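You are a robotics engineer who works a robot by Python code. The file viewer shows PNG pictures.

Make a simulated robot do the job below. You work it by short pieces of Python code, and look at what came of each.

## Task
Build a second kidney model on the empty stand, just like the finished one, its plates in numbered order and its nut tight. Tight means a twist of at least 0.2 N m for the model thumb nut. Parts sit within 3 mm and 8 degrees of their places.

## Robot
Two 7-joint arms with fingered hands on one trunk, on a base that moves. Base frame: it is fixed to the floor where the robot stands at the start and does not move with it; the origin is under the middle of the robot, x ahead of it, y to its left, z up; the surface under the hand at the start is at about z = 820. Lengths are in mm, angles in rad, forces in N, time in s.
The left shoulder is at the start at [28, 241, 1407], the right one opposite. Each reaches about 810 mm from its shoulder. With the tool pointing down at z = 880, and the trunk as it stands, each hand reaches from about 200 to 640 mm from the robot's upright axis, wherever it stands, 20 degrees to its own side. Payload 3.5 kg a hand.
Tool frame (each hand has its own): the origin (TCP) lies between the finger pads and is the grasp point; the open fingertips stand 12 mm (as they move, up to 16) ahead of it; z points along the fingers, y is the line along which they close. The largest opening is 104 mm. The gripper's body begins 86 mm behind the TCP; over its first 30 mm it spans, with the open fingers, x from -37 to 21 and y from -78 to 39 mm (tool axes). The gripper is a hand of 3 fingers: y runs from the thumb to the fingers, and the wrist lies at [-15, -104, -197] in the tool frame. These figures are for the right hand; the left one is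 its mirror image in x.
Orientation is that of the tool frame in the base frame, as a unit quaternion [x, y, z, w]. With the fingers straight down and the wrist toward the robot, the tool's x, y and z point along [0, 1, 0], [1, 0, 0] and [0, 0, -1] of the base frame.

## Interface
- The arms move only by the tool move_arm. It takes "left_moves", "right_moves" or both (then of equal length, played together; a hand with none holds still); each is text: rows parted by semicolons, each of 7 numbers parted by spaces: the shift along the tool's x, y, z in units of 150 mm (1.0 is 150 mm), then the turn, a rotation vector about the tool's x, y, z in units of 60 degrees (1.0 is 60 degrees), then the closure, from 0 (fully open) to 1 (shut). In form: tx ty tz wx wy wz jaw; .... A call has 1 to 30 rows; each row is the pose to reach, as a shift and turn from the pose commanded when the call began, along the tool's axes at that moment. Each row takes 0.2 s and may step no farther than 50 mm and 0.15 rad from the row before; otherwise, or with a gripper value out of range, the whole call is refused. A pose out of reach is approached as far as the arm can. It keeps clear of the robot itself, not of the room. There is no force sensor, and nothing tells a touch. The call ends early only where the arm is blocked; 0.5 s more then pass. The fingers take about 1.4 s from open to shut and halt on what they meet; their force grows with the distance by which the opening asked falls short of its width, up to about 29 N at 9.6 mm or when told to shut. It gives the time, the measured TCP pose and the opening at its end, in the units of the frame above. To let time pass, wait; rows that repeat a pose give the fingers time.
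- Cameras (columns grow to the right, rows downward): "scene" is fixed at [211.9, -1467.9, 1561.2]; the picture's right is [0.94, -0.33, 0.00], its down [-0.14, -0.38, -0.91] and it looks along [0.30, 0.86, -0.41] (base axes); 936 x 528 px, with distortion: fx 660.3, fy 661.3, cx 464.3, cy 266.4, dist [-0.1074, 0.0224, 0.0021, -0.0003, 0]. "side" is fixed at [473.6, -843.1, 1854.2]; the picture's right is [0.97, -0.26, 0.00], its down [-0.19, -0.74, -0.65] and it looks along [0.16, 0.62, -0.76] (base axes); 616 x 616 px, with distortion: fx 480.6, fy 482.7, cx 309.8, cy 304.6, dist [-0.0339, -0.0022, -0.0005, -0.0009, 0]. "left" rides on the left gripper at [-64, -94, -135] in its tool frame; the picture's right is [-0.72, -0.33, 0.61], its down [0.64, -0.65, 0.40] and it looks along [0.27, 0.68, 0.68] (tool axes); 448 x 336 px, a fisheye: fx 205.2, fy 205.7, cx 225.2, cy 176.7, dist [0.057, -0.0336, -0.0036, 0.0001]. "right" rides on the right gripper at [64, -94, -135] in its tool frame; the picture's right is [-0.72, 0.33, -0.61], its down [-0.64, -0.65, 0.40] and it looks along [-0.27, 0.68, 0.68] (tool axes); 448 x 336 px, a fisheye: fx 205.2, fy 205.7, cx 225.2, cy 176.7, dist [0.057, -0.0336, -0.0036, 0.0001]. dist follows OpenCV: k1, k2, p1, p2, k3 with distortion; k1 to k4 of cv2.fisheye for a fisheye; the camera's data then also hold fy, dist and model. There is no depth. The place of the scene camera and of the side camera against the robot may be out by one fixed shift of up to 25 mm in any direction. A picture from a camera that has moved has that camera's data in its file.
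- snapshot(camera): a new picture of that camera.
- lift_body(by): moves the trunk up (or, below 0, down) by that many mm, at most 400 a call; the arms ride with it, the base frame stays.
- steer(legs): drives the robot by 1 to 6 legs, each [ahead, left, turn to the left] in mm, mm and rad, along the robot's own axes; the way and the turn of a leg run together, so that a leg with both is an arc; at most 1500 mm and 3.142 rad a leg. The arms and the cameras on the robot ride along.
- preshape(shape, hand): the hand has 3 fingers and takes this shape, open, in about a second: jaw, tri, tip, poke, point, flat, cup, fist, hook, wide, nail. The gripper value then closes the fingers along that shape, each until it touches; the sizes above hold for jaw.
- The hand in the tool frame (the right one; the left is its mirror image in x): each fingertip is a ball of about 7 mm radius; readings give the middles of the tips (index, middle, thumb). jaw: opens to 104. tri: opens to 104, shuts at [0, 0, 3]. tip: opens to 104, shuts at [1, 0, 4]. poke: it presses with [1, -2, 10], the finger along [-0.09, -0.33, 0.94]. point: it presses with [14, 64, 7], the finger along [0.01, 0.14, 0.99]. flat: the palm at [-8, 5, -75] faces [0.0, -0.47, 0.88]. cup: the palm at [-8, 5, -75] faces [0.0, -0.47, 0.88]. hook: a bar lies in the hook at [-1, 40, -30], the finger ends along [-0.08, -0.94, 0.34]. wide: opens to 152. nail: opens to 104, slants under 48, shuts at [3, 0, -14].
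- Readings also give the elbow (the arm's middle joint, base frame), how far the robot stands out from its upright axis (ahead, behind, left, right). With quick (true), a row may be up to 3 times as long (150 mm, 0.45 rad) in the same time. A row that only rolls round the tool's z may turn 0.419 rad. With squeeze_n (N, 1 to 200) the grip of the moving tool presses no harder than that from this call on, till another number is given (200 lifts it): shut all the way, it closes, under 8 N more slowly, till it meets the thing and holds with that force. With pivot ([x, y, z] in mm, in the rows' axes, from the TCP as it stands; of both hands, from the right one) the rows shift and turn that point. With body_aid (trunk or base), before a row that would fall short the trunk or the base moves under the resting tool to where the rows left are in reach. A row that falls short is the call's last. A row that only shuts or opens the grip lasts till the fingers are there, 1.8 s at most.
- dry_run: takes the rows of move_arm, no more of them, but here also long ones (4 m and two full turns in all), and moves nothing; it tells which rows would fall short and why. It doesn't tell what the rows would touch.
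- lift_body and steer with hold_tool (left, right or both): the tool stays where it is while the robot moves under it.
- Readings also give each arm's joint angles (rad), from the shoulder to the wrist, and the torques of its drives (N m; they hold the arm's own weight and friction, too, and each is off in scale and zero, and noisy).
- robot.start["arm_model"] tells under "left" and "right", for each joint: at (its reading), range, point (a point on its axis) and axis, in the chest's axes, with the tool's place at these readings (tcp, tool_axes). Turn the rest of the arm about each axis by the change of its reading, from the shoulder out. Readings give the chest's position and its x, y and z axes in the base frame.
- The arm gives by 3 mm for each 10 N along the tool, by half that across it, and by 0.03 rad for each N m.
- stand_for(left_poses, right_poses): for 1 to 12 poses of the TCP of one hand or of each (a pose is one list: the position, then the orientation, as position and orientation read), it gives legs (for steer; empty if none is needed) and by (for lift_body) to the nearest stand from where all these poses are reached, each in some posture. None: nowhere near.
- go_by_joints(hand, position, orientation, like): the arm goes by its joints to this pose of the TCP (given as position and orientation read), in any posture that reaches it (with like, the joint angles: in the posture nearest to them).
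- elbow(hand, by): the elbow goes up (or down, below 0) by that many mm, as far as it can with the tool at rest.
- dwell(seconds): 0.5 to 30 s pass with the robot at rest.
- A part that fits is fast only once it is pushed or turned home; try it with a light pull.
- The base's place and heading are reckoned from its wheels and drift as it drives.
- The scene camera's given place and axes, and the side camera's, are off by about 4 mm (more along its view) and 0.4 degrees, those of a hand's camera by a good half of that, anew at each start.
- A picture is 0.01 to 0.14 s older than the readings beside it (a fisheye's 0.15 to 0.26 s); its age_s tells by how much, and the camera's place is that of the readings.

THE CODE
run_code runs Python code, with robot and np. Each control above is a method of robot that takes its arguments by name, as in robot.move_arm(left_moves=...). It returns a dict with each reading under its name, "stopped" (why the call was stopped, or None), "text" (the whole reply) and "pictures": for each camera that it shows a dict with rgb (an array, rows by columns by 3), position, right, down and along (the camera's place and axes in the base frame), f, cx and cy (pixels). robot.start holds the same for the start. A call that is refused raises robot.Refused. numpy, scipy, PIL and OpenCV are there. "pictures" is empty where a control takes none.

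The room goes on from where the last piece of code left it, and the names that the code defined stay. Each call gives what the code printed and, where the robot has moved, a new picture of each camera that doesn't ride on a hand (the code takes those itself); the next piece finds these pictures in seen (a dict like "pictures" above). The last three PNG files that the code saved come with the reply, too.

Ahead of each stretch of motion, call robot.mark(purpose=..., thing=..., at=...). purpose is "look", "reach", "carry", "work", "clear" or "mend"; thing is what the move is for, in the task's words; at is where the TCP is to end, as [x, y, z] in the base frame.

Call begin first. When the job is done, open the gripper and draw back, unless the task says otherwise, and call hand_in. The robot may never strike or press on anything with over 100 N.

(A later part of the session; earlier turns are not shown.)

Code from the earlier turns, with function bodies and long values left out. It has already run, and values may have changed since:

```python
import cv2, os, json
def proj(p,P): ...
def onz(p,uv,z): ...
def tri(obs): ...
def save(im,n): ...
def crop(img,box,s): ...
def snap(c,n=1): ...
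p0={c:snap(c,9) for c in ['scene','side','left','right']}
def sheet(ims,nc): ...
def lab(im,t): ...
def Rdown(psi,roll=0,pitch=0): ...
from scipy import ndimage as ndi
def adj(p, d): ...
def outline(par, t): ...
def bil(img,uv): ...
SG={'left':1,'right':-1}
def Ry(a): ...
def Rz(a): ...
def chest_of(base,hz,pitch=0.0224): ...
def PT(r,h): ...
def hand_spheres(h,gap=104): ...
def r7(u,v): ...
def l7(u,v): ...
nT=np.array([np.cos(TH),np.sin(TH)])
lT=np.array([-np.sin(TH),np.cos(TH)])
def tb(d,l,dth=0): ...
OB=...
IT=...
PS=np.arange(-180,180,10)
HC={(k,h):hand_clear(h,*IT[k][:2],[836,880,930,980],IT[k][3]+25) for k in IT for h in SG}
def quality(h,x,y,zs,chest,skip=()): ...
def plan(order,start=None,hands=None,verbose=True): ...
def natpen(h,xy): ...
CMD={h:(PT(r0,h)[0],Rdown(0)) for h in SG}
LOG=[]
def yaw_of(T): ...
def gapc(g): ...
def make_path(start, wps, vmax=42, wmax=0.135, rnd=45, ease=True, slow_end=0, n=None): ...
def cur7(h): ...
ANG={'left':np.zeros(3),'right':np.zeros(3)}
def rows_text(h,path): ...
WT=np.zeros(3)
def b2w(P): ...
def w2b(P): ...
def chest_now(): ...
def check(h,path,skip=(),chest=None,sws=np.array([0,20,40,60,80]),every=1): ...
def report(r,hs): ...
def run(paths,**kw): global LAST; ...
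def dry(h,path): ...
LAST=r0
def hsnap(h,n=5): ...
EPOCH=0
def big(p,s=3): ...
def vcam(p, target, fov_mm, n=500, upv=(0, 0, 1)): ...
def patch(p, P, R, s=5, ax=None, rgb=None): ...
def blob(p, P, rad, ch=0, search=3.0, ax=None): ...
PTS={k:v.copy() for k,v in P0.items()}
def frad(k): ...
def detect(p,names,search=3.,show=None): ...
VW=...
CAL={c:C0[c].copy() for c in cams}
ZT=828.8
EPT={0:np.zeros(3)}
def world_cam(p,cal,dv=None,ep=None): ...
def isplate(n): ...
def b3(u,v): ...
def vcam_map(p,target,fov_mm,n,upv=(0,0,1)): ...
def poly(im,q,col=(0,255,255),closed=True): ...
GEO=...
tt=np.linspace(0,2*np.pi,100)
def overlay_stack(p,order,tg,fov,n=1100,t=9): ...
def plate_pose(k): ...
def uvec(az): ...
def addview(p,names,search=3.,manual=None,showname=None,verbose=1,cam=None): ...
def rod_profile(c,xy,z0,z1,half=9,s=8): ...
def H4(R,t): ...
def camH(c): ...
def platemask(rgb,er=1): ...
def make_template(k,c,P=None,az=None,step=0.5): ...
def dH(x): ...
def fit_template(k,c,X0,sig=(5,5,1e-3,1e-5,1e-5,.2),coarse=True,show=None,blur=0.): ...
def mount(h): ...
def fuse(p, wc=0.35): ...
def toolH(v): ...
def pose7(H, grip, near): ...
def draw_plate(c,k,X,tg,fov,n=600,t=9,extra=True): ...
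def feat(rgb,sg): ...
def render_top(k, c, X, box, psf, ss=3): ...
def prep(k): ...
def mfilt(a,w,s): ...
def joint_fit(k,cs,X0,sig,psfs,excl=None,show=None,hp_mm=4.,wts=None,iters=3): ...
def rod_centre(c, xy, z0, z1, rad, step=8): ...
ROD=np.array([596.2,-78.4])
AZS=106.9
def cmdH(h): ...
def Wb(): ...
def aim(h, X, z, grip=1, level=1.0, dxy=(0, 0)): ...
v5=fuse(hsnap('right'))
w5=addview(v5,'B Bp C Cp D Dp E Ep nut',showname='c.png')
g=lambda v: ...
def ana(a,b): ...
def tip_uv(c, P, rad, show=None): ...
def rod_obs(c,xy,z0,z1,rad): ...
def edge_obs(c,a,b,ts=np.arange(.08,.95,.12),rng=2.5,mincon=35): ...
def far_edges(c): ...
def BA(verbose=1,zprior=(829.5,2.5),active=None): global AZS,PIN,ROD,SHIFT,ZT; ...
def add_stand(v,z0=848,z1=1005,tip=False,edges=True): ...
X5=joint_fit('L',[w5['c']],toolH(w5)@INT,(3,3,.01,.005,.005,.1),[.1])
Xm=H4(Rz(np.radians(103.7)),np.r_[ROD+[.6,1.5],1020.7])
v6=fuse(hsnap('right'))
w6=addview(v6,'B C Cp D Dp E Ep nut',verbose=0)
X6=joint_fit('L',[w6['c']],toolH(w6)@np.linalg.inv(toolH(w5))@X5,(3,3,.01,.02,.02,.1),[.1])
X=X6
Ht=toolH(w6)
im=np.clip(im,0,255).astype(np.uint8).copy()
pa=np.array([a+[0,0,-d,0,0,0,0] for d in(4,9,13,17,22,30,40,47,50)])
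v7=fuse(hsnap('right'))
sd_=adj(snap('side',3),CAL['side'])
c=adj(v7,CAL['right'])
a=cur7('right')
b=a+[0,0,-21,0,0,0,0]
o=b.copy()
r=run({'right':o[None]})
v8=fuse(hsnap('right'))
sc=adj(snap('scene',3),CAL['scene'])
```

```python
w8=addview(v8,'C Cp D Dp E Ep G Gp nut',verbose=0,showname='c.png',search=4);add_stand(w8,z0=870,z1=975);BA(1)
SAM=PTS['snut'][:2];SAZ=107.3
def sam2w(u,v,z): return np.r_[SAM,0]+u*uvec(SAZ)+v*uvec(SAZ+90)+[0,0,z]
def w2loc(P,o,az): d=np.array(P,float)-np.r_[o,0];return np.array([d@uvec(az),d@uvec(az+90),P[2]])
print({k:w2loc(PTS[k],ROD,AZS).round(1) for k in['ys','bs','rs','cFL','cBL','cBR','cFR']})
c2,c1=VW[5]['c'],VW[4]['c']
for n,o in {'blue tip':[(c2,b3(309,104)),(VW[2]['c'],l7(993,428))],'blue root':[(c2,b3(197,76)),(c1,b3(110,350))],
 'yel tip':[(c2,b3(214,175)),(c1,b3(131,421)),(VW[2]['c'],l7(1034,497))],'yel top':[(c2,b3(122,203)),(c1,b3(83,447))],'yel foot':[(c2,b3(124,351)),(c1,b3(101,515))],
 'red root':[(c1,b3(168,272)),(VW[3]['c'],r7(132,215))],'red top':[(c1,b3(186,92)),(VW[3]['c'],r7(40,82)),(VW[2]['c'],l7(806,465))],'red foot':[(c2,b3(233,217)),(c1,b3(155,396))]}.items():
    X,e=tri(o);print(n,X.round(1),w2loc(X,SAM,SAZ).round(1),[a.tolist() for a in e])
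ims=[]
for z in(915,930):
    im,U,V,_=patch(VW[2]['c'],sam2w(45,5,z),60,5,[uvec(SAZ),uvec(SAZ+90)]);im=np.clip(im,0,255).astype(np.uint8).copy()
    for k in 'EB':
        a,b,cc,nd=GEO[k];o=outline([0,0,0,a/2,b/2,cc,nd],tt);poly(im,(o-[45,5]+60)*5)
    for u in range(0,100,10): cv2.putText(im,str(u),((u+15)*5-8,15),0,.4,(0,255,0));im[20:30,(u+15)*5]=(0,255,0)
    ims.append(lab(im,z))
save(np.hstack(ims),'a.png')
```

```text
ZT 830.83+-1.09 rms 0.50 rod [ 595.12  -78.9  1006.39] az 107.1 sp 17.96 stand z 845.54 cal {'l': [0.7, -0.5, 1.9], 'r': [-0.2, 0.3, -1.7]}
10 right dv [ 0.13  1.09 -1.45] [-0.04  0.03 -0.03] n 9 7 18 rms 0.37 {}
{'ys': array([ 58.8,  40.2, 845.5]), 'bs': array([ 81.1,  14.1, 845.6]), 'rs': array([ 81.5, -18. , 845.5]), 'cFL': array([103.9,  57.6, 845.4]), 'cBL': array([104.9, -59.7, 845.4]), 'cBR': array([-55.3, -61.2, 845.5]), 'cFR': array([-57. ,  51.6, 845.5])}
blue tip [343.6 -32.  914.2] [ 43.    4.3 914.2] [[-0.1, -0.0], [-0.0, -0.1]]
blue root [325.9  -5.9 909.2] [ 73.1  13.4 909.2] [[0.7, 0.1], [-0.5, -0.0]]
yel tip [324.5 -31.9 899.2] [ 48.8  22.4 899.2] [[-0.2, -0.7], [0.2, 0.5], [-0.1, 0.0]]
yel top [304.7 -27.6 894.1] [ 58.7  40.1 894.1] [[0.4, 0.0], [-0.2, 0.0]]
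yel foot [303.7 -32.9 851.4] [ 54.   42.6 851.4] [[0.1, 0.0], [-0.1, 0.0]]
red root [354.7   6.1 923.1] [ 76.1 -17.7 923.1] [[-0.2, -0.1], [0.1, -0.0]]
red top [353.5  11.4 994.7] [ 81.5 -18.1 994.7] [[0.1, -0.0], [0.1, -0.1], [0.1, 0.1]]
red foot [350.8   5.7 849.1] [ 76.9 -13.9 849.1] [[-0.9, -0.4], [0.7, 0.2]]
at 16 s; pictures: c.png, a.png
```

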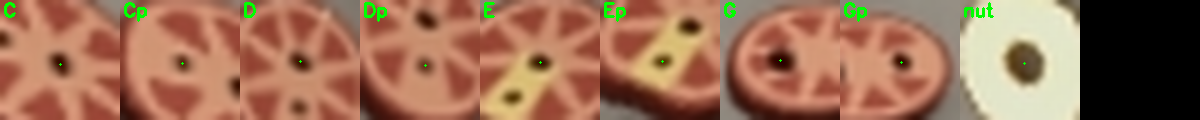

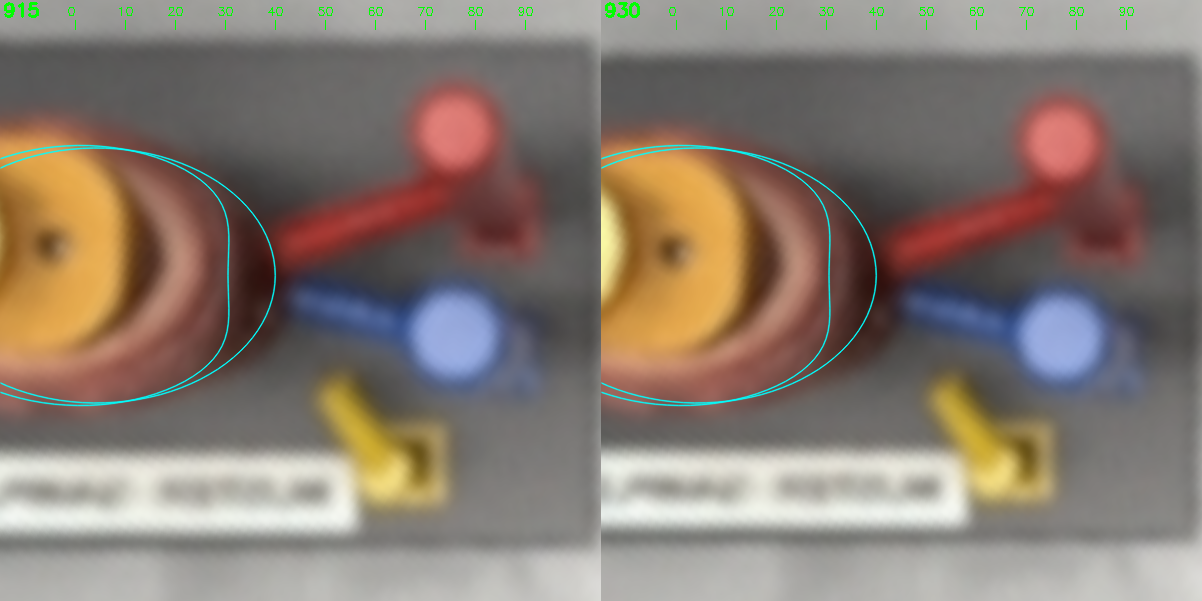

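```python
for k in 'CDEG':
    P,az=plate_pose(k);IT[k]=(P[0],P[1],az,IT[k][3])
for k in 'ABHIJKMN':
    P,az=plate_pose(k);IT[k]=(P[0],P[1],az,IT[k][3])
print({k:np.round(IT[k],1).tolist() for k in IT})
def opts(k,h,st,hcmin=8,top=3):
    ch=chest_of(tb(*st[:3]),st[3]);qp=quality(h,*IT[k][:2],[833,1000],ch);qs=quality(h,*ROD,[941,1065],ch,skip=('rod','pin'));out=[]
    for i,p in enumerate(PS):
        if HC[k,h][i]<hcmin: continue
        j=int(np.round((p+AZS-IT[k][2]+180)/10))%36;g=(p-IT[k][2]+180)%360-180
        out.append((round(float(min(qp[i],qs[j],1)-0.6*np.sin(np.radians(2*g))**2),2),h[0],int(p),int(g),int(PS[j]),round(float(qp[i]),1),round(float(qs[j]),1)))
    return sorted(out)[::-1][:top]
res=[]
for st in [(d,l,th,hz) for d in(45,) for l in(-160,-120,-80,-40) for th in(-45,-38,-30,-22,-15) for hz in(1260,1300,1340,1407)]:
    o=[max(opts(k,h,st,top=1)[0] for h in hs) for k,hs in(('F',['left']),('M',['left']),('J',SG),('N',['left']),('K',SG))]
    res.append((st,o))
for key in(slice(0,2),slice(0,5),slice(1,5),slice(2,5)):
    print(key)
    for st,o in sorted(res,key=lambda r:-min(x[0] for x in r[1][key]))[:4]: print(st,o[key])
```

```text
{'L': [385, -182, 108, 26], 'F': [630, 378, 21, 39], 'M': [414.6, 308.5, -99.1, 44.0], 'J': [488.7, -350.4, 53.8, 48.0], 'N': [305.3, 118.9, 100.1, 50.0], 'K': [390.1, -272.8, 169.5, 51.0], 'A': [809.5, -156.6, -34.8, 53.0], 'E': [656.0, 211.6, -140.8, 53.0], 'O': [262, 238, -92, 53], 'I': [491.3, -223.1, -99.3, 54.0], 'C': [709.6, -18.2, 128.5, 54.0], 'B': [697.2, -222.0, 54.2, 52.0], 'D': [710.3, 119.4, -127.5, 48.0], 'H': [592.4, -321.7, 102.6, 43.0], 'G': [599.4, 87.5, -16.2, 33.0], 'ad': [503.6, 332.0, -90.0, 35.0]}
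slice(0, 2, None)
(45, -160, -45, 1340) [(-0.27, 'l', 90, 69, -180, 1.2, -0.0), (0.77, 'l', 10, 109, -140, 1.0, 1.0)]
(45, -120, -45, 1340) [(-0.3, 'l', 90, 69, -180, 1.2, -0.0), (0.7, 'l', -10, 89, -160, 1.0, 0.7)]
(45, -160, -45, 1407) [(-0.41, 'l', 80, 59, 170, 0.3, 0.1), (0.88, 'l', 0, 99, -150, 1.2, 0.9)]
(45, -80, -45, 1300) [(-0.41, 'l', -60, -81, 30, -0.3, -0.4), (0.34, 'l', -10, 89, -160, 0.3, 0.6)]
slice(0, 5, None)
(45, -120, -45, 1340) [(-0.3, 'l', 90, 69, -180, 1.2, -0.0), (0.7, 'l', -10, 89, -160, 1.0, 0.7), (0.67, 'l', -40, -93, 10, 1.0, 0.7), (-0.11, 'l', -160, 99, -150, -0.0, 0.7), (0.7, 'l', -100, 90, -160, 0.7, 0.7)]
(45, -160, -45, 1340) [(-0.27, 'l', 90, 69, -180, 1.2, -0.0), (0.77, 'l', 10, 109, -140, 1.0, 1.0), (0.92, 'l', -120, -173, -70, 1.0, 1.2), (-0.38, 'l', -100, 159, -90, -0.1, 1.2), (0.7, 'l', -100, 90, -160, 0.7, 0.7)]
(45, -160, -45, 1407) [(-0.41, 'l', 80, 59, 170, 0.3, 0.1), (0.88, 'l', 0, 99, -150, 1.2, 0.9), (0.99, 'l', -40, -93, 10, 1.2, 1.1), (0.58, 'l', -90, 169, -80, 0.7, 1.2), (0.94, 'l', -20, 170, -80, 1.0, 1.2)]
(45, -80, -45, 1300) [(-0.41, 'l', -60, -81, 30, -0.3, -0.4), (0.34, 'l', -10, 89, -160, 0.3, 0.6), (0.65, 'l', -60, -113, -10, 1.0, 1.0), (-0.2, 'l', -170, 89, -160, -0.2, 0.6), (0.58, 'l', -100, 90, -160, 0.7, 0.6)]
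slice(1, 5, None)
(45, -160, -38, 1407) [(0.73, 'l', 60, 159, -90, 1.2, 1.2), (0.83, 'l', -40, -93, 10, 0.8, 1.2), (0.76, 'l', -80, 179, -70, 0.8, 1.2), (0.94, 'l', -20, 170, -80, 1.0, 1.2)]
(45, -160, -22, 1407) [(0.73, 'l', 60, 159, -90, 1.2, 1.2), (0.99, 'r', -40, -93, 10, 1.2, 1.1), (1.0, 'l', -80, 179, -70, 1.2, 1.2), (1.0, 'r', 80, -89, 20, 1.2, 1.2)]
(45, -160, -15, 1340) [(0.73, 'l', 60, 159, -90, 1.2, 1.2), (0.87, 'r', 40, -13, 90, 1.2, 1.2), (0.87, 'l', -90, 169, -80, 0.9, 1.2), (1.0, 'r', 80, -89, 20, 1.1, 1.2)]
(45, -120, -30, 1407) [(0.73, 'l', 60, 159, -90, 1.2, 1.2), (0.74, 'r', -30, -83, 20, 1.2, 0.8), (0.84, 'l', -90, 169, -80, 0.9, 1.2), (0.77, 'r', 80, -89, 20, 1.2, 0.8)]
slice(2, 5, None)
(45, -160, -22, 1407) [(0.99, 'r', -40, -93, 10, 1.2, 1.1), (1.0, 'l', -80, 179, -70, 1.2, 1.2), (1.0, 'r', 80, -89, 20, 1.2, 1.2)]
(45, -160, -15, 1407) [(0.99, 'r', -40, -93, 10, 1.2, 1.2), (1.0, 'l', -80, 179, -70, 1.2, 1.2), (1.0, 'r', 80, -89, 20, 1.2, 1.2)]
(45, -120, -22, 1407) [(0.99, 'r', -40, -93, 10, 1.2, 1.2), (1.0, 'l', -80, 179, -70, 1.0, 1.2), (1.0, 'r', 80, -89, 20, 1.2, 1.2)]
(45, -80, -22, 1407) [(0.99, 'r', -40, -93, 10, 1.2, 1.2), (1.0, 'l', -80, 179, -70, 1.0, 1.2), (1.0, 'r', 80, -89, 20, 1.2, 1.2)]
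at 16 s; pictures: none, as the robot has not moved
```

```python
ZTAB=ZT-9
ims=[]
for j in[7,10,1]:
    im,U,V,_=patch(VW[j]['c'],np.r_[740*nT+(-100)*lT,ZTAB],380,1.8,[np.r_[-lT,0],np.r_[-nT,0]]);im=np.clip(im,0,255).astype(np.uint8)[540:800].copy()
    for d in(760,780,800):
        y=int((380-(d-740))*1.8)-540;im[y,::12]=(0,255,0);cv2.putText(im,str(d),(2,y),0,.4,(0,255,0))
    ims.append(im)
save(np.vstack(ims),'a.png')
ims=[]
for j in[7,8,1,10]:
    im,U,V,_=patch(VW[j]['c'],[630,372,ZT],40,5,[[0,-1,0],[-1,0,0]]);ims.append(np.clip(im,0,255).astype(np.uint8))
save(sheet(ims,4),'b.png')
for j in [7,8]:
    c=VW[j]['c'];print(onz(c,blob(c,PTS['F'],3.5)[0],ZT),onz(c,blob(c,PTS['F']+18*uvec(21),2.5,search=4)[0],ZT))
```

```text
[628.32331567 370.63487873 830.83338144] [646.04153788 374.89769994 830.83338144]
[626.91741942 370.16950943 830.83338144] [646.03786208 374.21352344 830.83338144]
at 16 s; pictures: a.png, b.png
```

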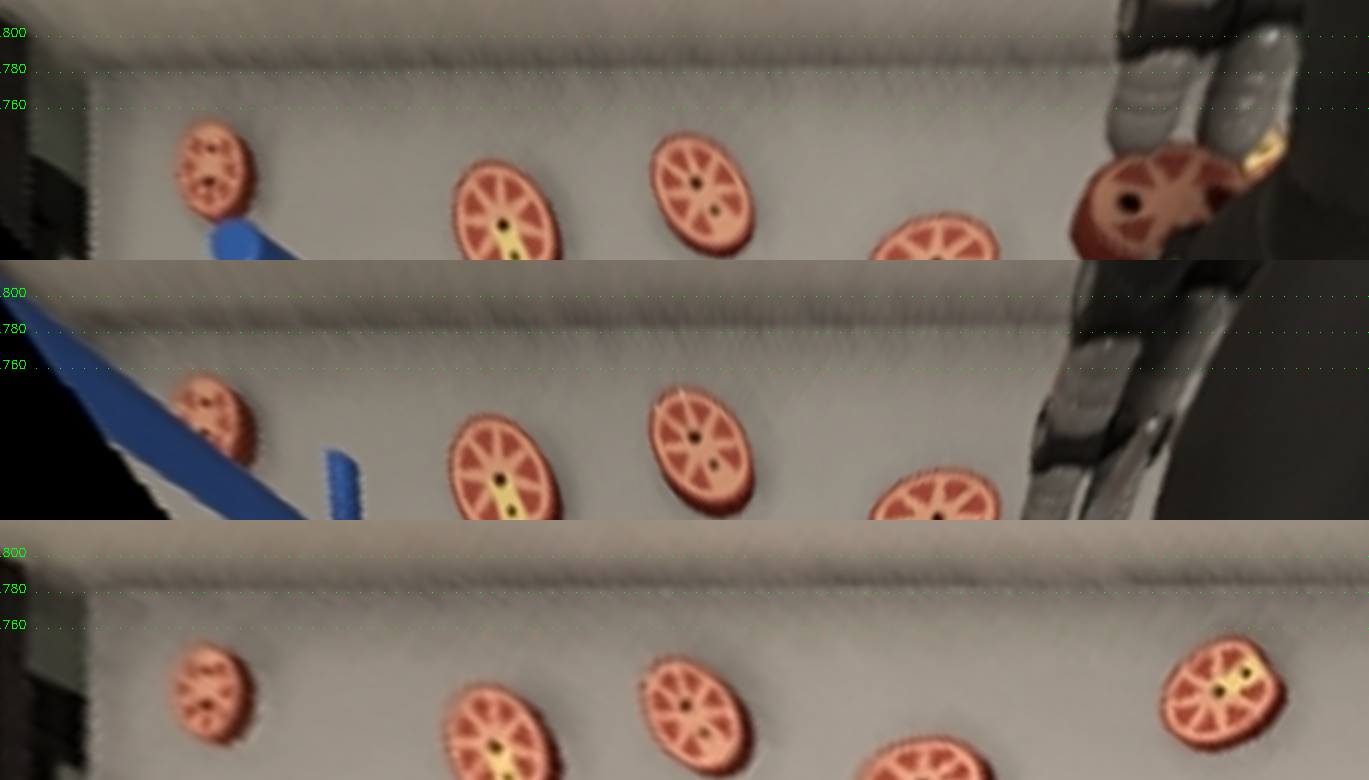

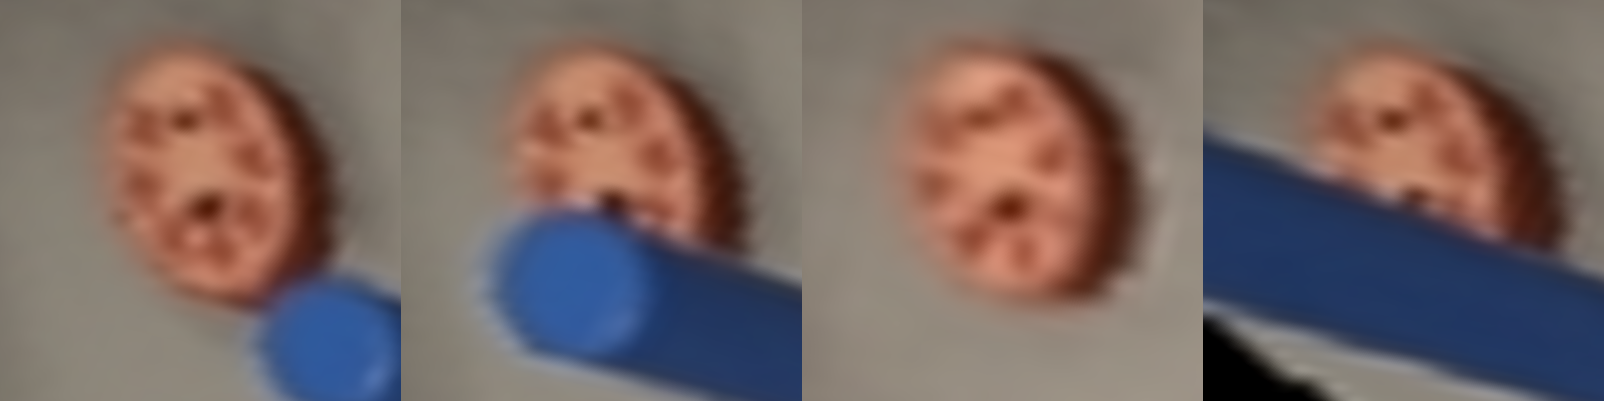

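```python
Sd=adj(snap('side',3),CAL['side']);S=adj(snap('scene',3),CAL['scene'])
A_=adj(p0['scene'],CAL['scene'])
save(np.hstack([crop(S['rgb'],(180,230,320,528),3.4),cv2.resize(crop(Sd['rgb'],(20,260,200,530),3.75),(675,1013))]),'a.png')
for uv in[(258,305),(247,298),(250,308),(266,312)]:
    P=onz(S,uv,780);print(uv,round(P[:2]@nT),round(P[:2]@lT))
```

```text
(258, 305) 229 51
(247, 298) 221 108
(250, 308) 206 47
(266, 312) 231 1
at 16 s; pictures: a.png
```

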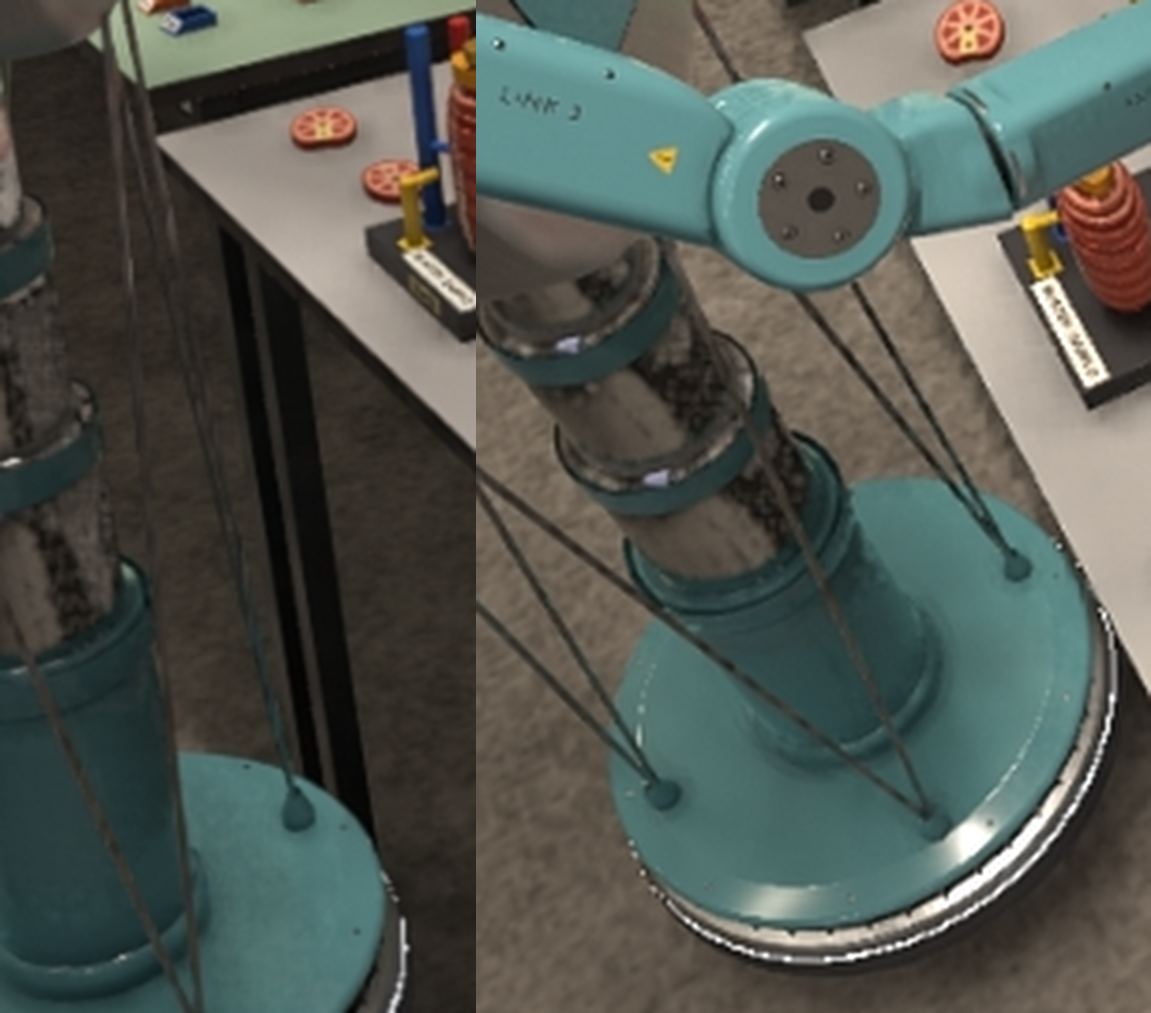

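```python
for n,o in {'poster foot':[(S,(262,172)),(Sd,(137,121))],'green corner':[(S,(397,213)),(Sd,(267,195))]}.items():
    X,e=tri(o);print(n,X.round(),round(X[:2]@nT),round(X[:2]@lT),e)
for uv in[(137,121),(176,109),(150,70),(100,0)]:
    P=onz(Sd,uv,870);print(uv,round(P[:2]@nT),round(P[:2]@lT))
PTS['Fp']=np.array([646.0,374.8,ZT]);IT['F']=(634.6,372.2,13.5,39)
def base_now():
    x,y,th=LAST['robot x, y, heading'];return np.array([x,y,th])
BASE=np.array([0.,0.,0.])   # base place in the frame of the readings
def baseH(b): return H4(Rz(b[2]),[b[0],b[1],0])
newb=np.array(tb(35,-40,-38));print(newb)
D=baseH(BASE)@np.linalg.inv(baseH(newb))
Fh=H4(Rdown(-60),np.r_[675*nT+156*lT,960+182]);pre=pose7(D@Fh,gapc(58),-40);print(pre)
pl=make_path(cur7('left'),[pre]);check('left',pl,every=3)
a=cur7('right');pr=make_path(a,[a+[0,0,110,0,0,0,0],(500,-330,1180,0,0,0,gapc(66))]);check('right',pr,skip=('rod','pin'),every=3)
for hz in(1407,1300,1225):
    ch=chest_of(newb,hz);Dn=np.linalg.inv(D)
    for h,w in(('left',pre),('right',pr[-1])):
        w2=pose7(Dn@H4(Rdown(*w[3:6]),w[:3]),w[6],0);w2[2]+=hz-1407;print(h,hz,end=' ');check(h,w2[None],chest=ch)
check('left',np.array([[634.6,372.2,z,-60,0,0,gapc(58)] for z in(900,833)]),chest=chest_of(newb,1225))
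```

```text
poster foot [270. 975. 907.] 560 842 [array([-2.8, -1.3]), array([2.8, 1.2])]
green corner [662. 443. 872.] 768 214 [array([0.1, 0. ]), array([-0.1, -0. ])]
(137, 121) 569 927
(176, 109) 739 930
(150, 70) 780 1343
(100, 0) 872 2438
[ 45.74241854 -27.06715991  -0.34557519]
[ 3.83657233e+02  5.48473452e+02  1.14200000e+03 -4.02000000e+01
  0.00000000e+00  0.00000000e+00  4.42307692e-01]
0 [401, 100, 1154, -1] d301 hand 164 red mar [0.05, 0.01, 0.05, 0.17, 0.26] arm [210, 205, 242, 307, 332] torso 104
3 [397, 215, 1151, -11] d275 hand 150 red mar [0.04, 0.12, 0.16, 0.16, 0.16] arm [185, 194, 237, 304, 376] torso 136
6 [392, 341, 1147, -22] d319 hand 198 red mar [-0.01, 0.19, 0.33, 0.33, 0.33] arm [190, 205, 247, 311, 365] torso 205
9 [387, 467, 1144, -33] d412 hand 215 wall mar [-0.05, 0.17, 0.42, 0.69, 0.74] arm [225, 238, 275, 329, 329] torso 306
12 [384, 548, 1142, -40] d485 hand 197 wall mar [-0.04, 0.14, 0.36, 0.58, 0.81] arm [268, 279, 294, 297, 298] torso 307
0 [593, -70, 959, 16] d543 hand 103 stand mar [0.25, 0.39, 0.5, 0.59, 0.62] arm [124, 132, 138, 145, 152] torso 147
3 [585, -93, 1062, 14] d490 hand 177 snut mar [0.27, 0.47, 0.64, 0.76, 0.82] arm [175, 194, 214, 229, 239] torso 191
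6 [548, -195, 1114, 8] d428 hand 204 snut mar [0.38, 0.49, 0.59, 0.74, 0.82] arm [197, 245, 282, 299, 312] torso 237
9 [512, -297, 1164, 2] d389 hand 277 snut mar [0.21, 0.29, 0.43, 0.62, 0.64] arm [226, 291, 343, 381, 396] torso 261
11 [500, -330, 1180, 0] d383 hand 306 snut mar [0.15, 0.24, 0.39, 0.59, 0.61] arm [239, 306, 355, 409, 423] torso 269
left 1407 0 [593, 359, 1142, -60] d486 hand 57 wall mar [-0.04, 0.14, 0.36, 0.58, 0.81] arm [116, 118, 120, 121, 120] torso 307
right 1407 0 [404, -507, 1180, -20] d384 hand 412 table mar [0.15, 0.24, 0.39, 0.59, 0.61] arm [315, 359, 421, 481, 498] torso 269
left 1300 0 [593, 359, 1035, -60] d486 hand 57 wall mar [-0.04, 0.14, 0.36, 0.58, 0.81] arm [116, 118, 120, 121, 120] torso 307
right 1300 0 [404, -507, 1073, -20] d384 hand 305 table mar [0.15, 0.24, 0.39, 0.59, 0.61] arm [228, 279, 342, 380, 395] torso 269
left 1225 0 [593, 359, 960, -60] d486 hand 57 wall mar [-0.04, 0.14, 0.36, 0.58, 0.81] arm [93, 97, 120, 121, 120] torso 307
right 1225 0 [404, -507, 998, -20] d384 hand 230 table mar [0.15, 0.24, 0.39, 0.59, 0.61] arm [176, 233, 287, 310, 324] torso 269
0 [635, 372, 900, -60] d539 hand 13 wall mar [0.2, 0.33, 0.49, 0.65, 0.82] arm [77, 79, 79, 79, 78] torso 292
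1 [635, 372, 833, -60] d559 hand 13 wall mar [0.38, 0.48, 0.6, 0.74, 0.74] arm [78, 79, 79, 78, 77] torso 276
at 16 s; pictures: none, as the robot has not moved
```

```python
robot.mark(purpose='reach',thing='plate 2',at=[635,372,833])
r=run({'left':pl,'right':pr})
def resync(r,dyaw=None):
    for h in SG:
        P,T=PT(r,h);w=pose7(H4(T,P),0,ANG[h][0]+(dyaw or 0));ANG[h]=np.array([w[3] if dyaw is None else .5*(w[3]+ANG[h][0]+dyaw),ANG[h][1],ANG[h][2]]);CMD[h]=(P,Rdown(*ANG[h]))
        if np.abs(w[4:6]-ANG[h][1:]).max()>.7: print(h,'tilt differs',w[4:6],ANG[h][1:])
def drive(target,**kw):
    # target: base place in the world
    global LAST,EPOCH
    cur=Wb()@baseH(base_now());rel=np.linalg.inv(cur)@baseH(target);th=np.arctan2(rel[1,0],rel[0,0])
    v=Rz(-th/2)@rel[:3,3]/np.sinc(th/2/np.pi);b0=base_now()
    r=robot.steer(legs=[[float(v[0]),float(v[1]),float(th)]],**kw);LAST=r
    EPOCH+=1;EPT[EPOCH]=WT.copy();old=dict(CMD),{h:ANG[h].copy() for h in SG}
    resync(r,np.degrees(base_now()[2]-b0[2]))
    for h in SG:
        if kw.get('hold_tool') in(h,'both'): ANG[h]=old[1][h];CMD[h]=old[0][h]
    print('leg',v[:2].round(1),round(th,3),'base',r['robot x, y, heading'],'target',np.round(target,3),r['stopped']);report(r,SG);return r
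def trunk(hz,**kw):
    global LAST
    c0=LAST['chest position'][2];r=robot.lift_body(by=float(hz-c0),**kw);LAST=r;dz=r['chest position'][2]-c0
    for h in SG:
        if kw.get('hold_tool') not in(h,'both'): CMD[h]=(CMD[h][0]+[0,0,dz],CMD[h][1])
    print('chest',r['chest position'],r['chest axes'][0],r['stopped']);report(r,SG);return r
r=drive(newb)
```

```text
t18.6 left pos [ 381.3  550.9 1143. ] err [-2.4  2.4  1. ] rot err [-0.01 -0.26 -0.  ] gap 57.8 swivel 36 q [0.24, 0.92, 0.48, 1.36, 1.31, -1.7, -1.03] tips [[-6.2, 35.7, 3.9], [10.9, 35.9, 3.8], [0.4, -37.3, 3.6]]
t18.6 right pos [ 501.3 -327.4 1180.4] err [1.3 2.6 0.4] rot err [ 0.24 -0.24  0.  ] gap 66.6 swivel 43 q [0.6, 0.74, -0.25, 1.91, 0.68, -1.59, 0.41] tips [[6.3, 39.9, 4.4], [-10.6, 40.0, 4.2], [-0.4, -40.7, 3.2]]
leg [ 48.4 -20.3] -0.344 base [43.6, -30.5, -0.349] target [ 45.742 -27.067  -0.346] None
t20.4 left pos [ 591.6  361.  1142.8] err [0. 0. 0.] rot err [ 0.06 -0.22  0.05] gap 57.4 swivel 36 q [0.24, 0.92, 0.48, 1.36, 1.31, -1.7, -1.03] tips [[-6.2, 35.7, 3.9], [10.9, 35.9, 3.8], [0.4, -37.3, 3.6]]
t20.4 right pos [ 402.6 -507.  1178.7] err [0. 0. 0.] rot err [ 0.01 -0.41  0.05] gap 66.6 swivel 43 q [0.6, 0.74, -0.25, 1.91, 0.68, -1.59, 0.41] tips [[6.3, 39.9, 4.4], [-10.6, 40.0, 4.2], [-0.4, -40.7, 3.2]]
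at 20 s; pictures: scene, side
```

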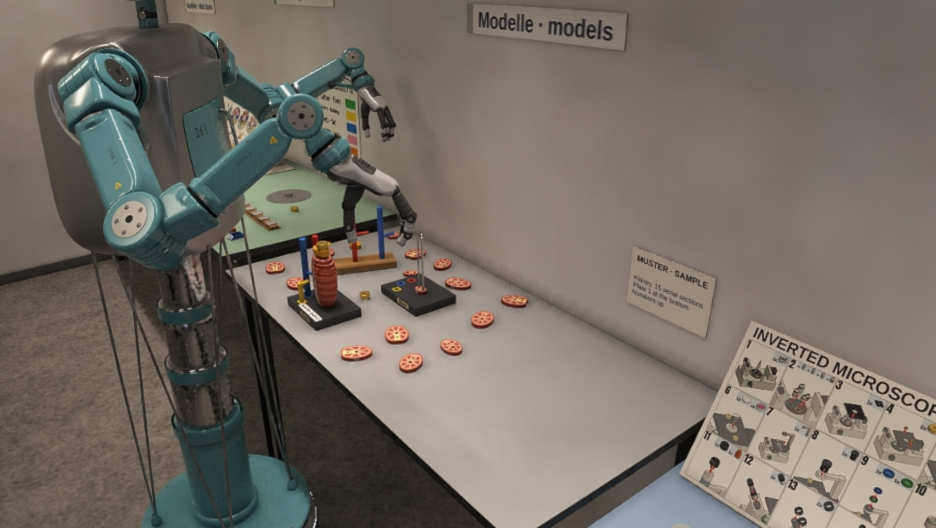

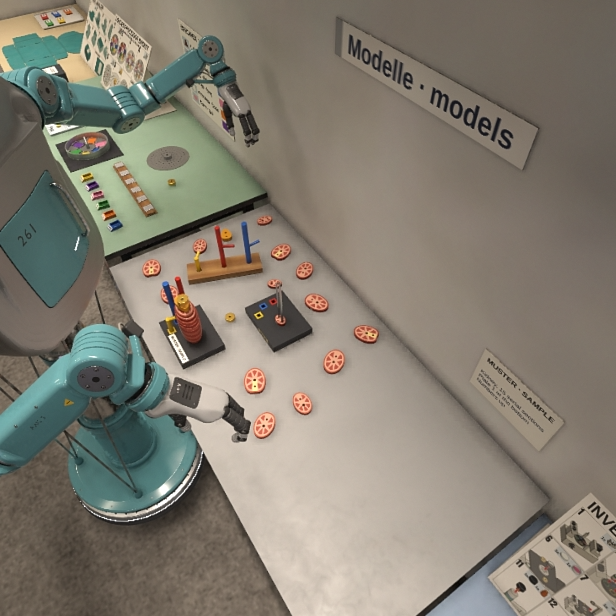

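```python
vl=fuse(hsnap('left'));vr=fuse(hsnap('right'))
save(np.vstack([big(vl,2.4),big(vr,2.4)]),'a.png')
```

```text
at 20 s; pictures: a.png
```

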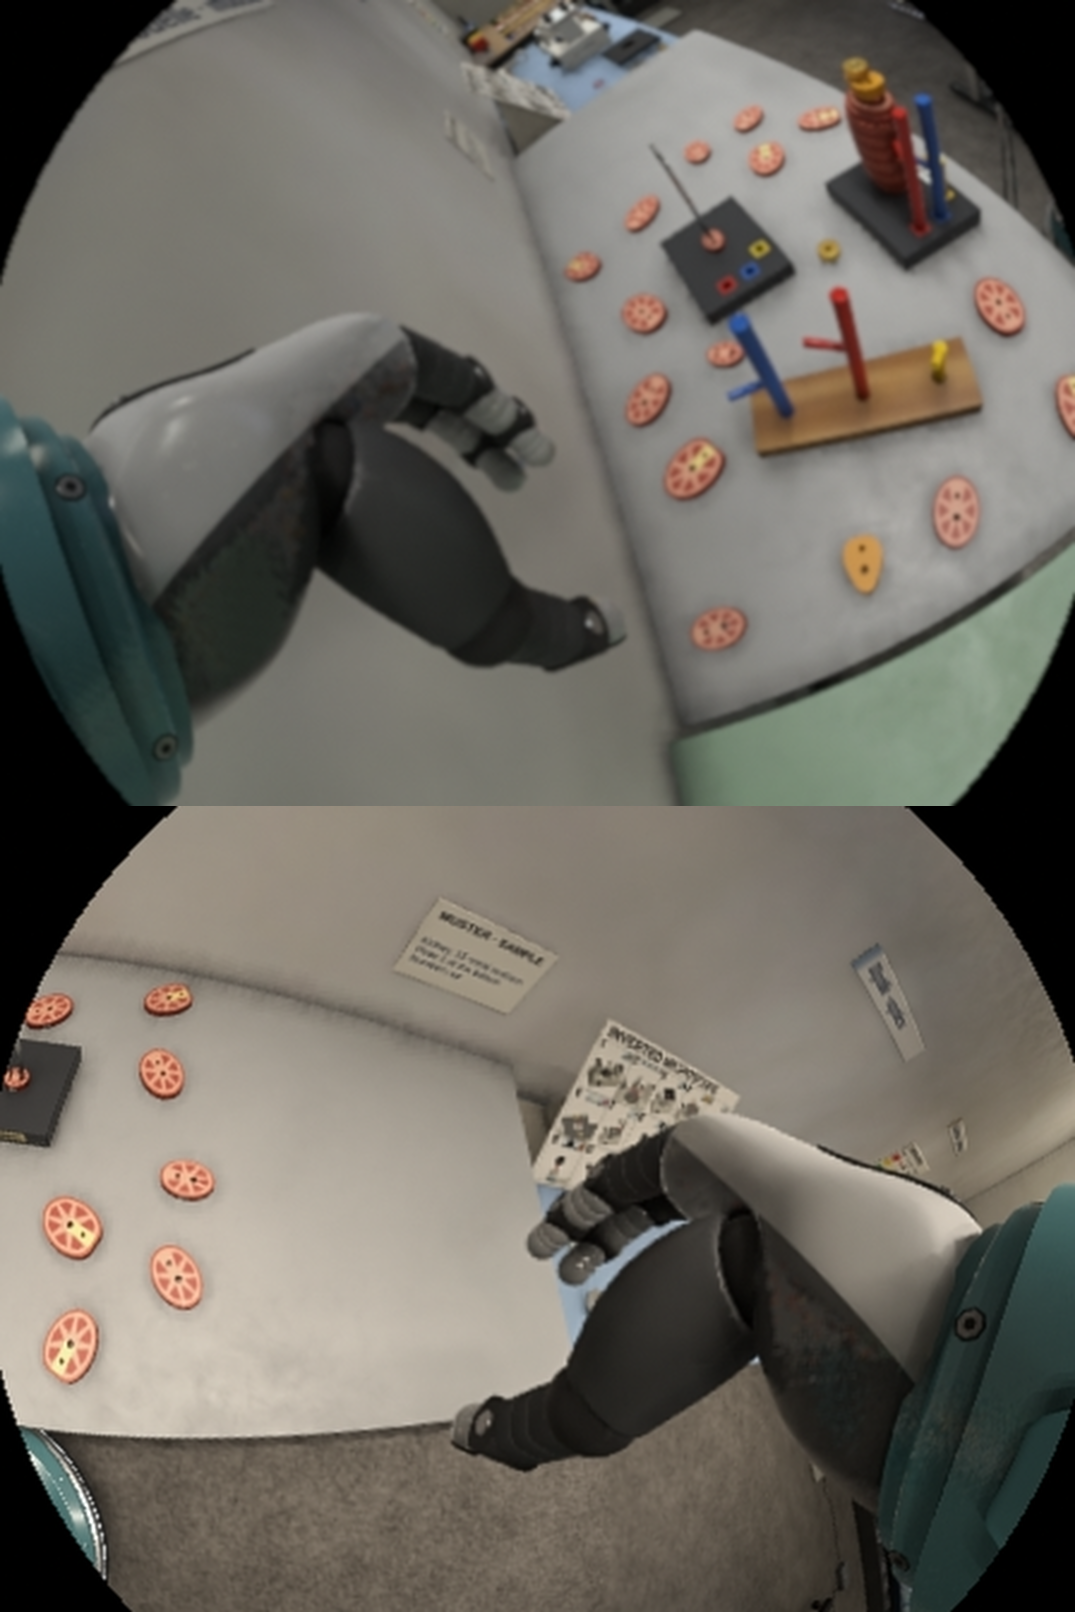

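```python
ONTABLE=set('ABCDEFGHIJKMNO')
def hand_mask(c,Ht,h,gap,grow=2):
    # pixels that the own hand may cover
    hs=hand_spheres(h,gap);m=np.zeros(c['rgb'].shape[:2],np.uint8)
    for x in hs[:-3]:
        P=Ht[:3,:3]@x[:3]+Ht[:3,3];d=np.linalg.norm(P-c['position'])
        if d<=x[3]*1.05: continue
        a=(P-c['position'])/d;e1=np.cross(a,[.3,.2,1]);e1/=np.linalg.norm(e1);e2=np.cross(a,e1);rr=np.tan(np.arcsin(min(x[3]/d,.95)))*d
        cv2.fillPoly(m,[np.round(proj(c,P+rr*(np.cos(tt)[:,None]*e1+np.sin(tt)[:,None]*e2))).astype(np.int32)],1)
    return ndi.binary_dilation(m,iterations=grow)
def coarse(p,R=16):
    # shift of the view against the map, from the plates' red areas
    c=world_cam(p,CAL[p['hand']],None,EPT[p['epoch']]);f=c['rgb'].astype(np.float32);red=np.clip((f[...,0]-f[...,2])/(f[...,0]+f[...,2]+10),0,.25)
    pin,pout=[],[]
    for k in ONTABLE:
        if k+'p' not in PTS or k=='O': continue
        P,az=plate_pose(k);a,b,cc,nd=GEO[k];uv=proj(c,P)
        if not(np.hypot(uv[0]-224,uv[1]-172)<212 and 8<uv[1]<328) or np.linalg.norm(P-c['position'])>620: continue
        for L,e in((pin,-3.5),(pout,5)):
            o=outline([P[0],P[1],np.radians(az),a/2+e,b/2+e,cc,nd],tt[::3]);L.append(np.c_[o,np.full(len(o),ZT-3)])
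    pin,pout=np.vstack(pin),np.vstack(pout)
    sc_={(dx,dy):bil(red,proj(c,pin-[dx,dy,0])).mean()-bil(red,proj(c,pout-[dx,dy,0])).mean() for dx in np.arange(-R,R+1,1.) for dy in np.arange(-R,R+1,1.)}
    b=max(sc_,key=sc_.get);return np.array(b),sc_[b]
def visible(c,h,names,maxd=520,gap=None):
    Ht=camH(c)@np.linalg.inv(mount(h));m=hand_mask(c,Ht,h,gap or LAST[h+'_finger_gap']+3);out=[];pm=platemask(c['rgb'],0)
    for k in names:
        P=PTS[k];uv=proj(c,P);d=P-c['position'];u,v=np.round(uv).astype(int)
        if not(np.hypot(u-224,v-172)<214 and 6<v<330 and 6<u<442) or np.linalg.norm(d)>maxd or -d[2]/np.linalg.norm(d)<.45: continue
        if m[v,u]: continue
        s=np.linspace(.04,.99,60)[:,None];Q=P-d*s
        bad=False
        for n,(a,b,rr) in OB.items():
            a=np.array(a,float);b=np.array(b,float);t=np.clip((Q-a)@(b-a)/((b-a)@(b-a)),0,1)
            if (np.linalg.norm(Q-a-t[:,None]*(b-a),axis=1)-rr).min()<5: bad=True
        if bad: continue
        if isplate(k):
            ring=proj(c,P+np.c_[5.5*np.cos(tt[::10]),5.5*np.sin(tt[::10]),0*tt[::10]]);
            if bil(pm.astype(np.float32),ring).min()<.5: continue
        out.append(k)
    return out
def auto(p,search=2.5,extra=(),maxd=520,show='c.png',verbose=1,stand=None,drop=()):
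    h=p['hand'];c=world_cam(p,CAL[h],None,EPT[p['epoch']] if p['epoch'] else None)
    names=[k+s for k in sorted(ONTABLE) for s in('','p')]+['nut']*NUT_ON_TABLE+list(extra)
    names=[k for k in visible(c,h,names,maxd) if k not in drop and not(k.endswith('p') and isplate(k) and np.linalg.norm(PTS[k]-c['position'])>(430 if h=='left' else 500))]
    v=addview(p,' '.join(names),search,showname=show,verbose=0 if stand else verbose)
    if stand: add_stand(v,**stand);BA(verbose)
    return v
NUT_ON_TABLE=1
P=onz(VW[1]['c'],VW[1]['obs']['O'],ZT);PTS['Op']=PTS['O']+18*uvec(-97)
PTS['ad']=np.array([502.,330,ZT+5]);PTS['adp']=np.array([502.,312,ZT+5])
print(coarse(vl),coarse(vr))
```

```text
(array([-4., -1.]), np.float32(0.17614557)) (array([1., 0.]), np.float32(0.16438806))
at 20 s; pictures: none, as the robot has not moved
```

```python
EPT[1]=np.array([-1.,0,0]);wr=auto(vr,search=4,show='a.png',verbose=0,drop=['Op'])
EPT[1]=np.array([-3.,-1,0]);wl=auto(vl,search=4,show='b.png',verbose=2,extra=['ys','bs','rs'],drop=['Op'])
r=trunk(1225)
vl2=fuse(hsnap('left'));save(big(vl2),'c.png')
```

```text
ZT 830.96+-1.04 rms 0.50 rod [ 595.36  -79.05 1006.56] az 107.1 sp 17.96 stand z 845.67 cal {'l': [0.9, -0.5, 2.0], 'r': [0.1, 0.2, -1.6]}
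11 right dv [0.12 0.01 0.03] [ 0.01 -0.03 -0.03] n 2 0 0 rms 0.17 {}
12 left dv [-0.12 -0.01 -0.16] [ 0.    0.03 -0.05] n 3 0 0 rms 0.42 {}
epochs {1: ([-1.3, -2.2], 0.2)}
chest [81.1, -40.2, 1227.4] [0.9345, -0.3381, -0.1111] None
t23.2 left pos [591.5 360.6 961.7] err [-0.1 -0.4 -2.2] rot err [ 0.09 -0.33  0.05] gap 57.4 swivel 37 q [0.12, 0.96, 0.59, 1.47, 1.41, -1.67, -1.0] tips [[-6.2, 35.7, 3.9], [10.9, 35.9, 3.8], [0.4, -37.3, 3.6]]
t23.2 right pos [ 402.8 -506.8  998.3] err [ 0.2  0.2 -1.5] rot err [-0.15 -0.39 -0.11] gap 66.6 swivel 44 q [0.59, 0.8, -0.21, 2.04, 0.72, -1.61, 0.47] tips [[6.3, 39.9, 4.4], [-10.6, 40.0, 4.2], [-0.4, -40.7, 3.2]]
at 23 s; pictures: scene, side, a.png, b.png, c.png
```

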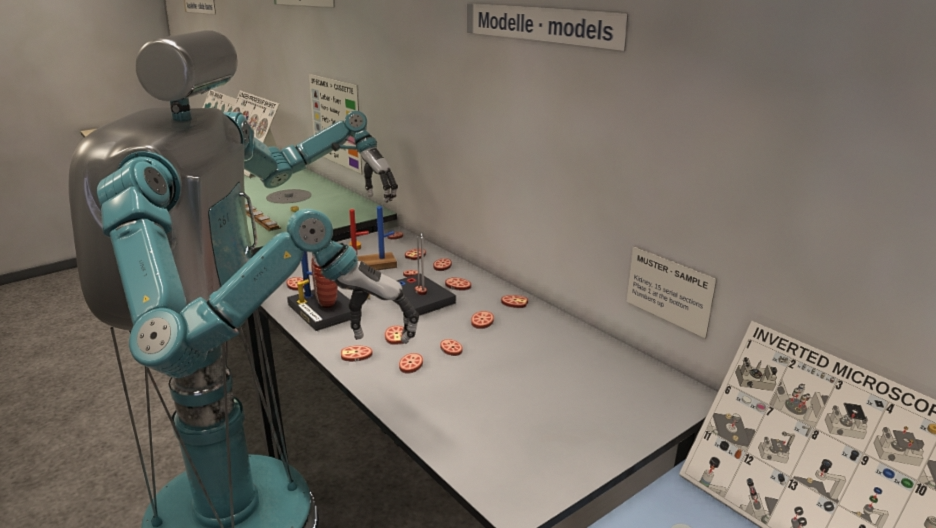

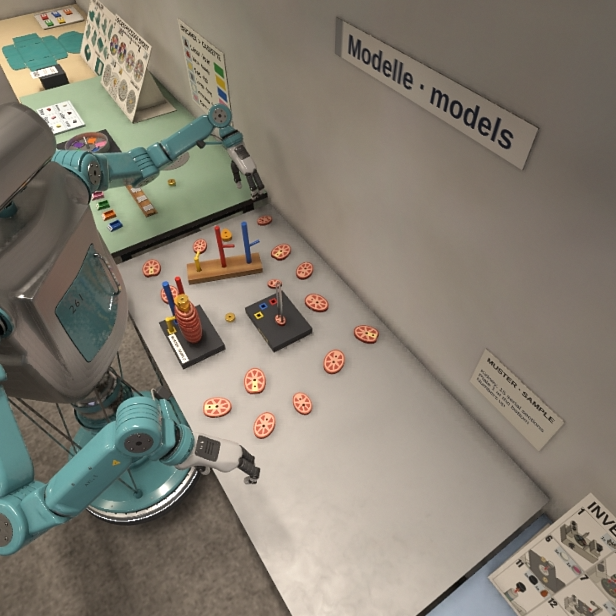

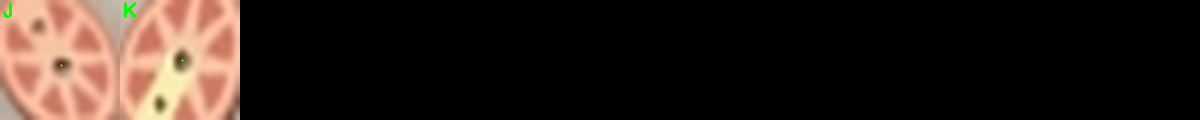

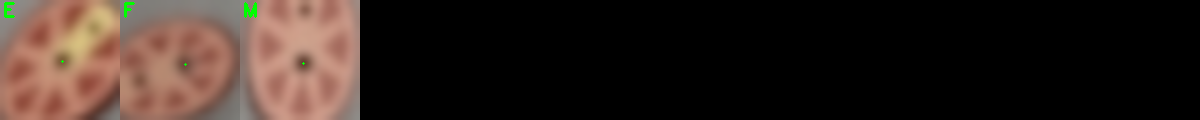

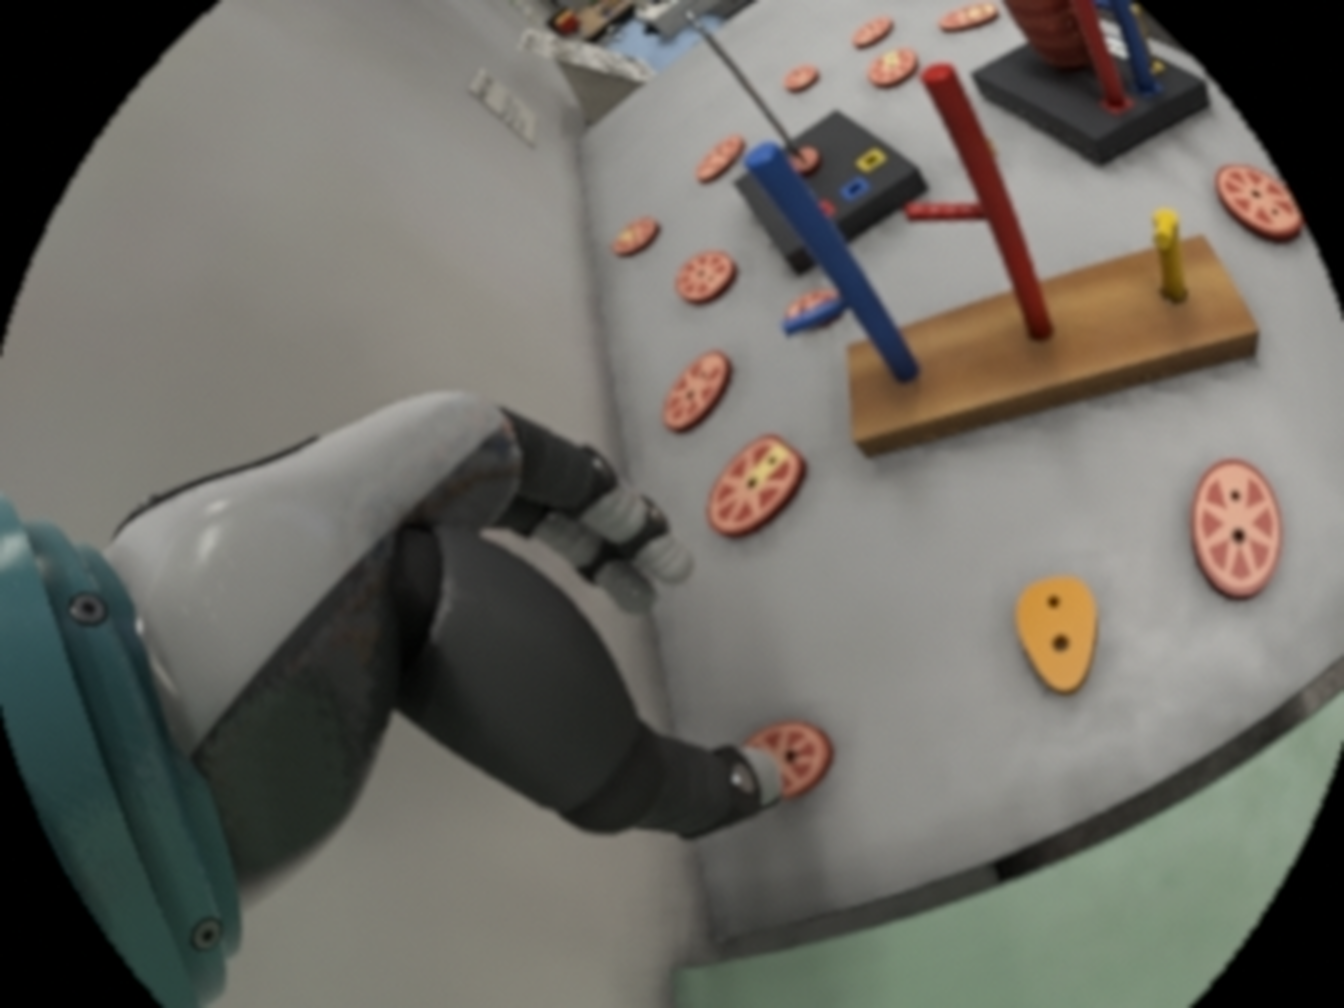

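```python
def chest_of(base,hz,pitch=None):
    x,y,th=base;pitch=0.0224+(1407.7-hz)*0.000492 if pitch is None else pitch
    return np.array([x,y,hz])+Rz(th)@np.array([350*np.sin(pitch),0,0]),Rz(th)@Ry(pitch)
for h in SG: CMD[h]=(CMD[h][0]+[0,0,-1.2],CMD[h][1])
wr['obs']=detect(wr['c'],'B H Hp I Ip J Jp K Kp'.split(),2.5);wl['obs']=detect(wl['c'],'C D E Ep F Fp M Mp N ys bs rs nut'.split(),2.5)
wl['sig']={k:.35 for k in wl['obs']}
sh=[];wl['obs'].update(detect(wl['c'],['ad','adp'],6,sh));save(sheet(sh,4),'b.png');BA(2)
wl2=auto(vl2,extra=['ad','adp'],drop=['Op','F','Fp']);print(PTS['ad'],PTS['adp'],plate_pose('F'))
def w7(P,psi,grip,pitch=0,roll=0):
    # a world pose as a row in the frame of the readings
    return np.r_[w2b(P),psi-np.degrees(WT[2]),roll,pitch,grip]
Pm,az=plate_pose('F');Cf=Pm+6.5*uvec(az)
pa=make_path(cur7('left'),[w7(np.r_[Cf[:2],853],-60,gapc(56),-1.2)],slow_end=3);check('left',pa)
```

```text
ZT 830.94+-1.04 rms 0.50 rod [ 595.32  -78.96 1006.65] az 107.1 sp 17.96 stand z 845.83 cal {'l': [0.9, -0.5, 2.2], 'r': [0.1, 0.2, -1.7]}
11 right dv [0.14 0.05 0.16] [ 0.05 -0.05 -0.01] n 9 0 0 rms 0.28 {}
12 left dv [-0.14 -0.06 -0.3 ] [ 0.05  0.04 -0.06] n 15 0 0 rms 0.41 {}
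epochs {1: ([-1.2, -2.2], 0.17)}
ZT 830.95+-1.01 rms 0.49 rod [ 595.32  -78.92 1006.67] az 107.1 sp 17.96 stand z 845.85 cal {'l': [0.9, -0.5, 2.2], 'r': [0.1, 0.1, -1.8]}
13 left dv [ 0.11 -0.11 -0.06] [-0.01 -0.02 -0.02] n 5 0 0 rms 0.15 {}
epochs {1: ([-1.0, -2.1], 0.14)}
[501.10291501 336.9079766  836.58047687] [501.40366566 318.80421085 836.11106045] (array([628.65931201, 370.90168807, 830.96263107]), np.float64(13.75035062448147))
0 [597, 362, 951, -60] d475 hand 54 wall mar [-0.04, 0.16, 0.39, 0.62, 0.7] arm [83, 90, 118, 119, 118] torso 309
1 [606, 365, 928, -60] d489 hand 45 wall mar [0.02, 0.21, 0.43, 0.65, 0.87] arm [82, 88, 110, 110, 109] torso 307
2 [619, 368, 897, -60] d508 hand 32 wall mar [0.12, 0.29, 0.48, 0.69, 0.89] arm [84, 88, 98, 98, 96] torso 302
3 [629, 371, 871, -60] d525 hand 21 wall mar [0.2, 0.35, 0.53, 0.72, 0.87] arm [85, 87, 88, 87, 85] torso 296
4 [635, 373, 857, -60] d536 hand 15 wall mar [0.25, 0.39, 0.56, 0.73, 0.85] arm [79, 81, 81, 81, 79] torso 292
5 [637, 373, 853, -60] d538 hand 13 wall mar [0.27, 0.4, 0.56, 0.73, 0.85] arm [78, 79, 80, 79, 77] torso 291
at 23 s; pictures: b.png, c.png
```

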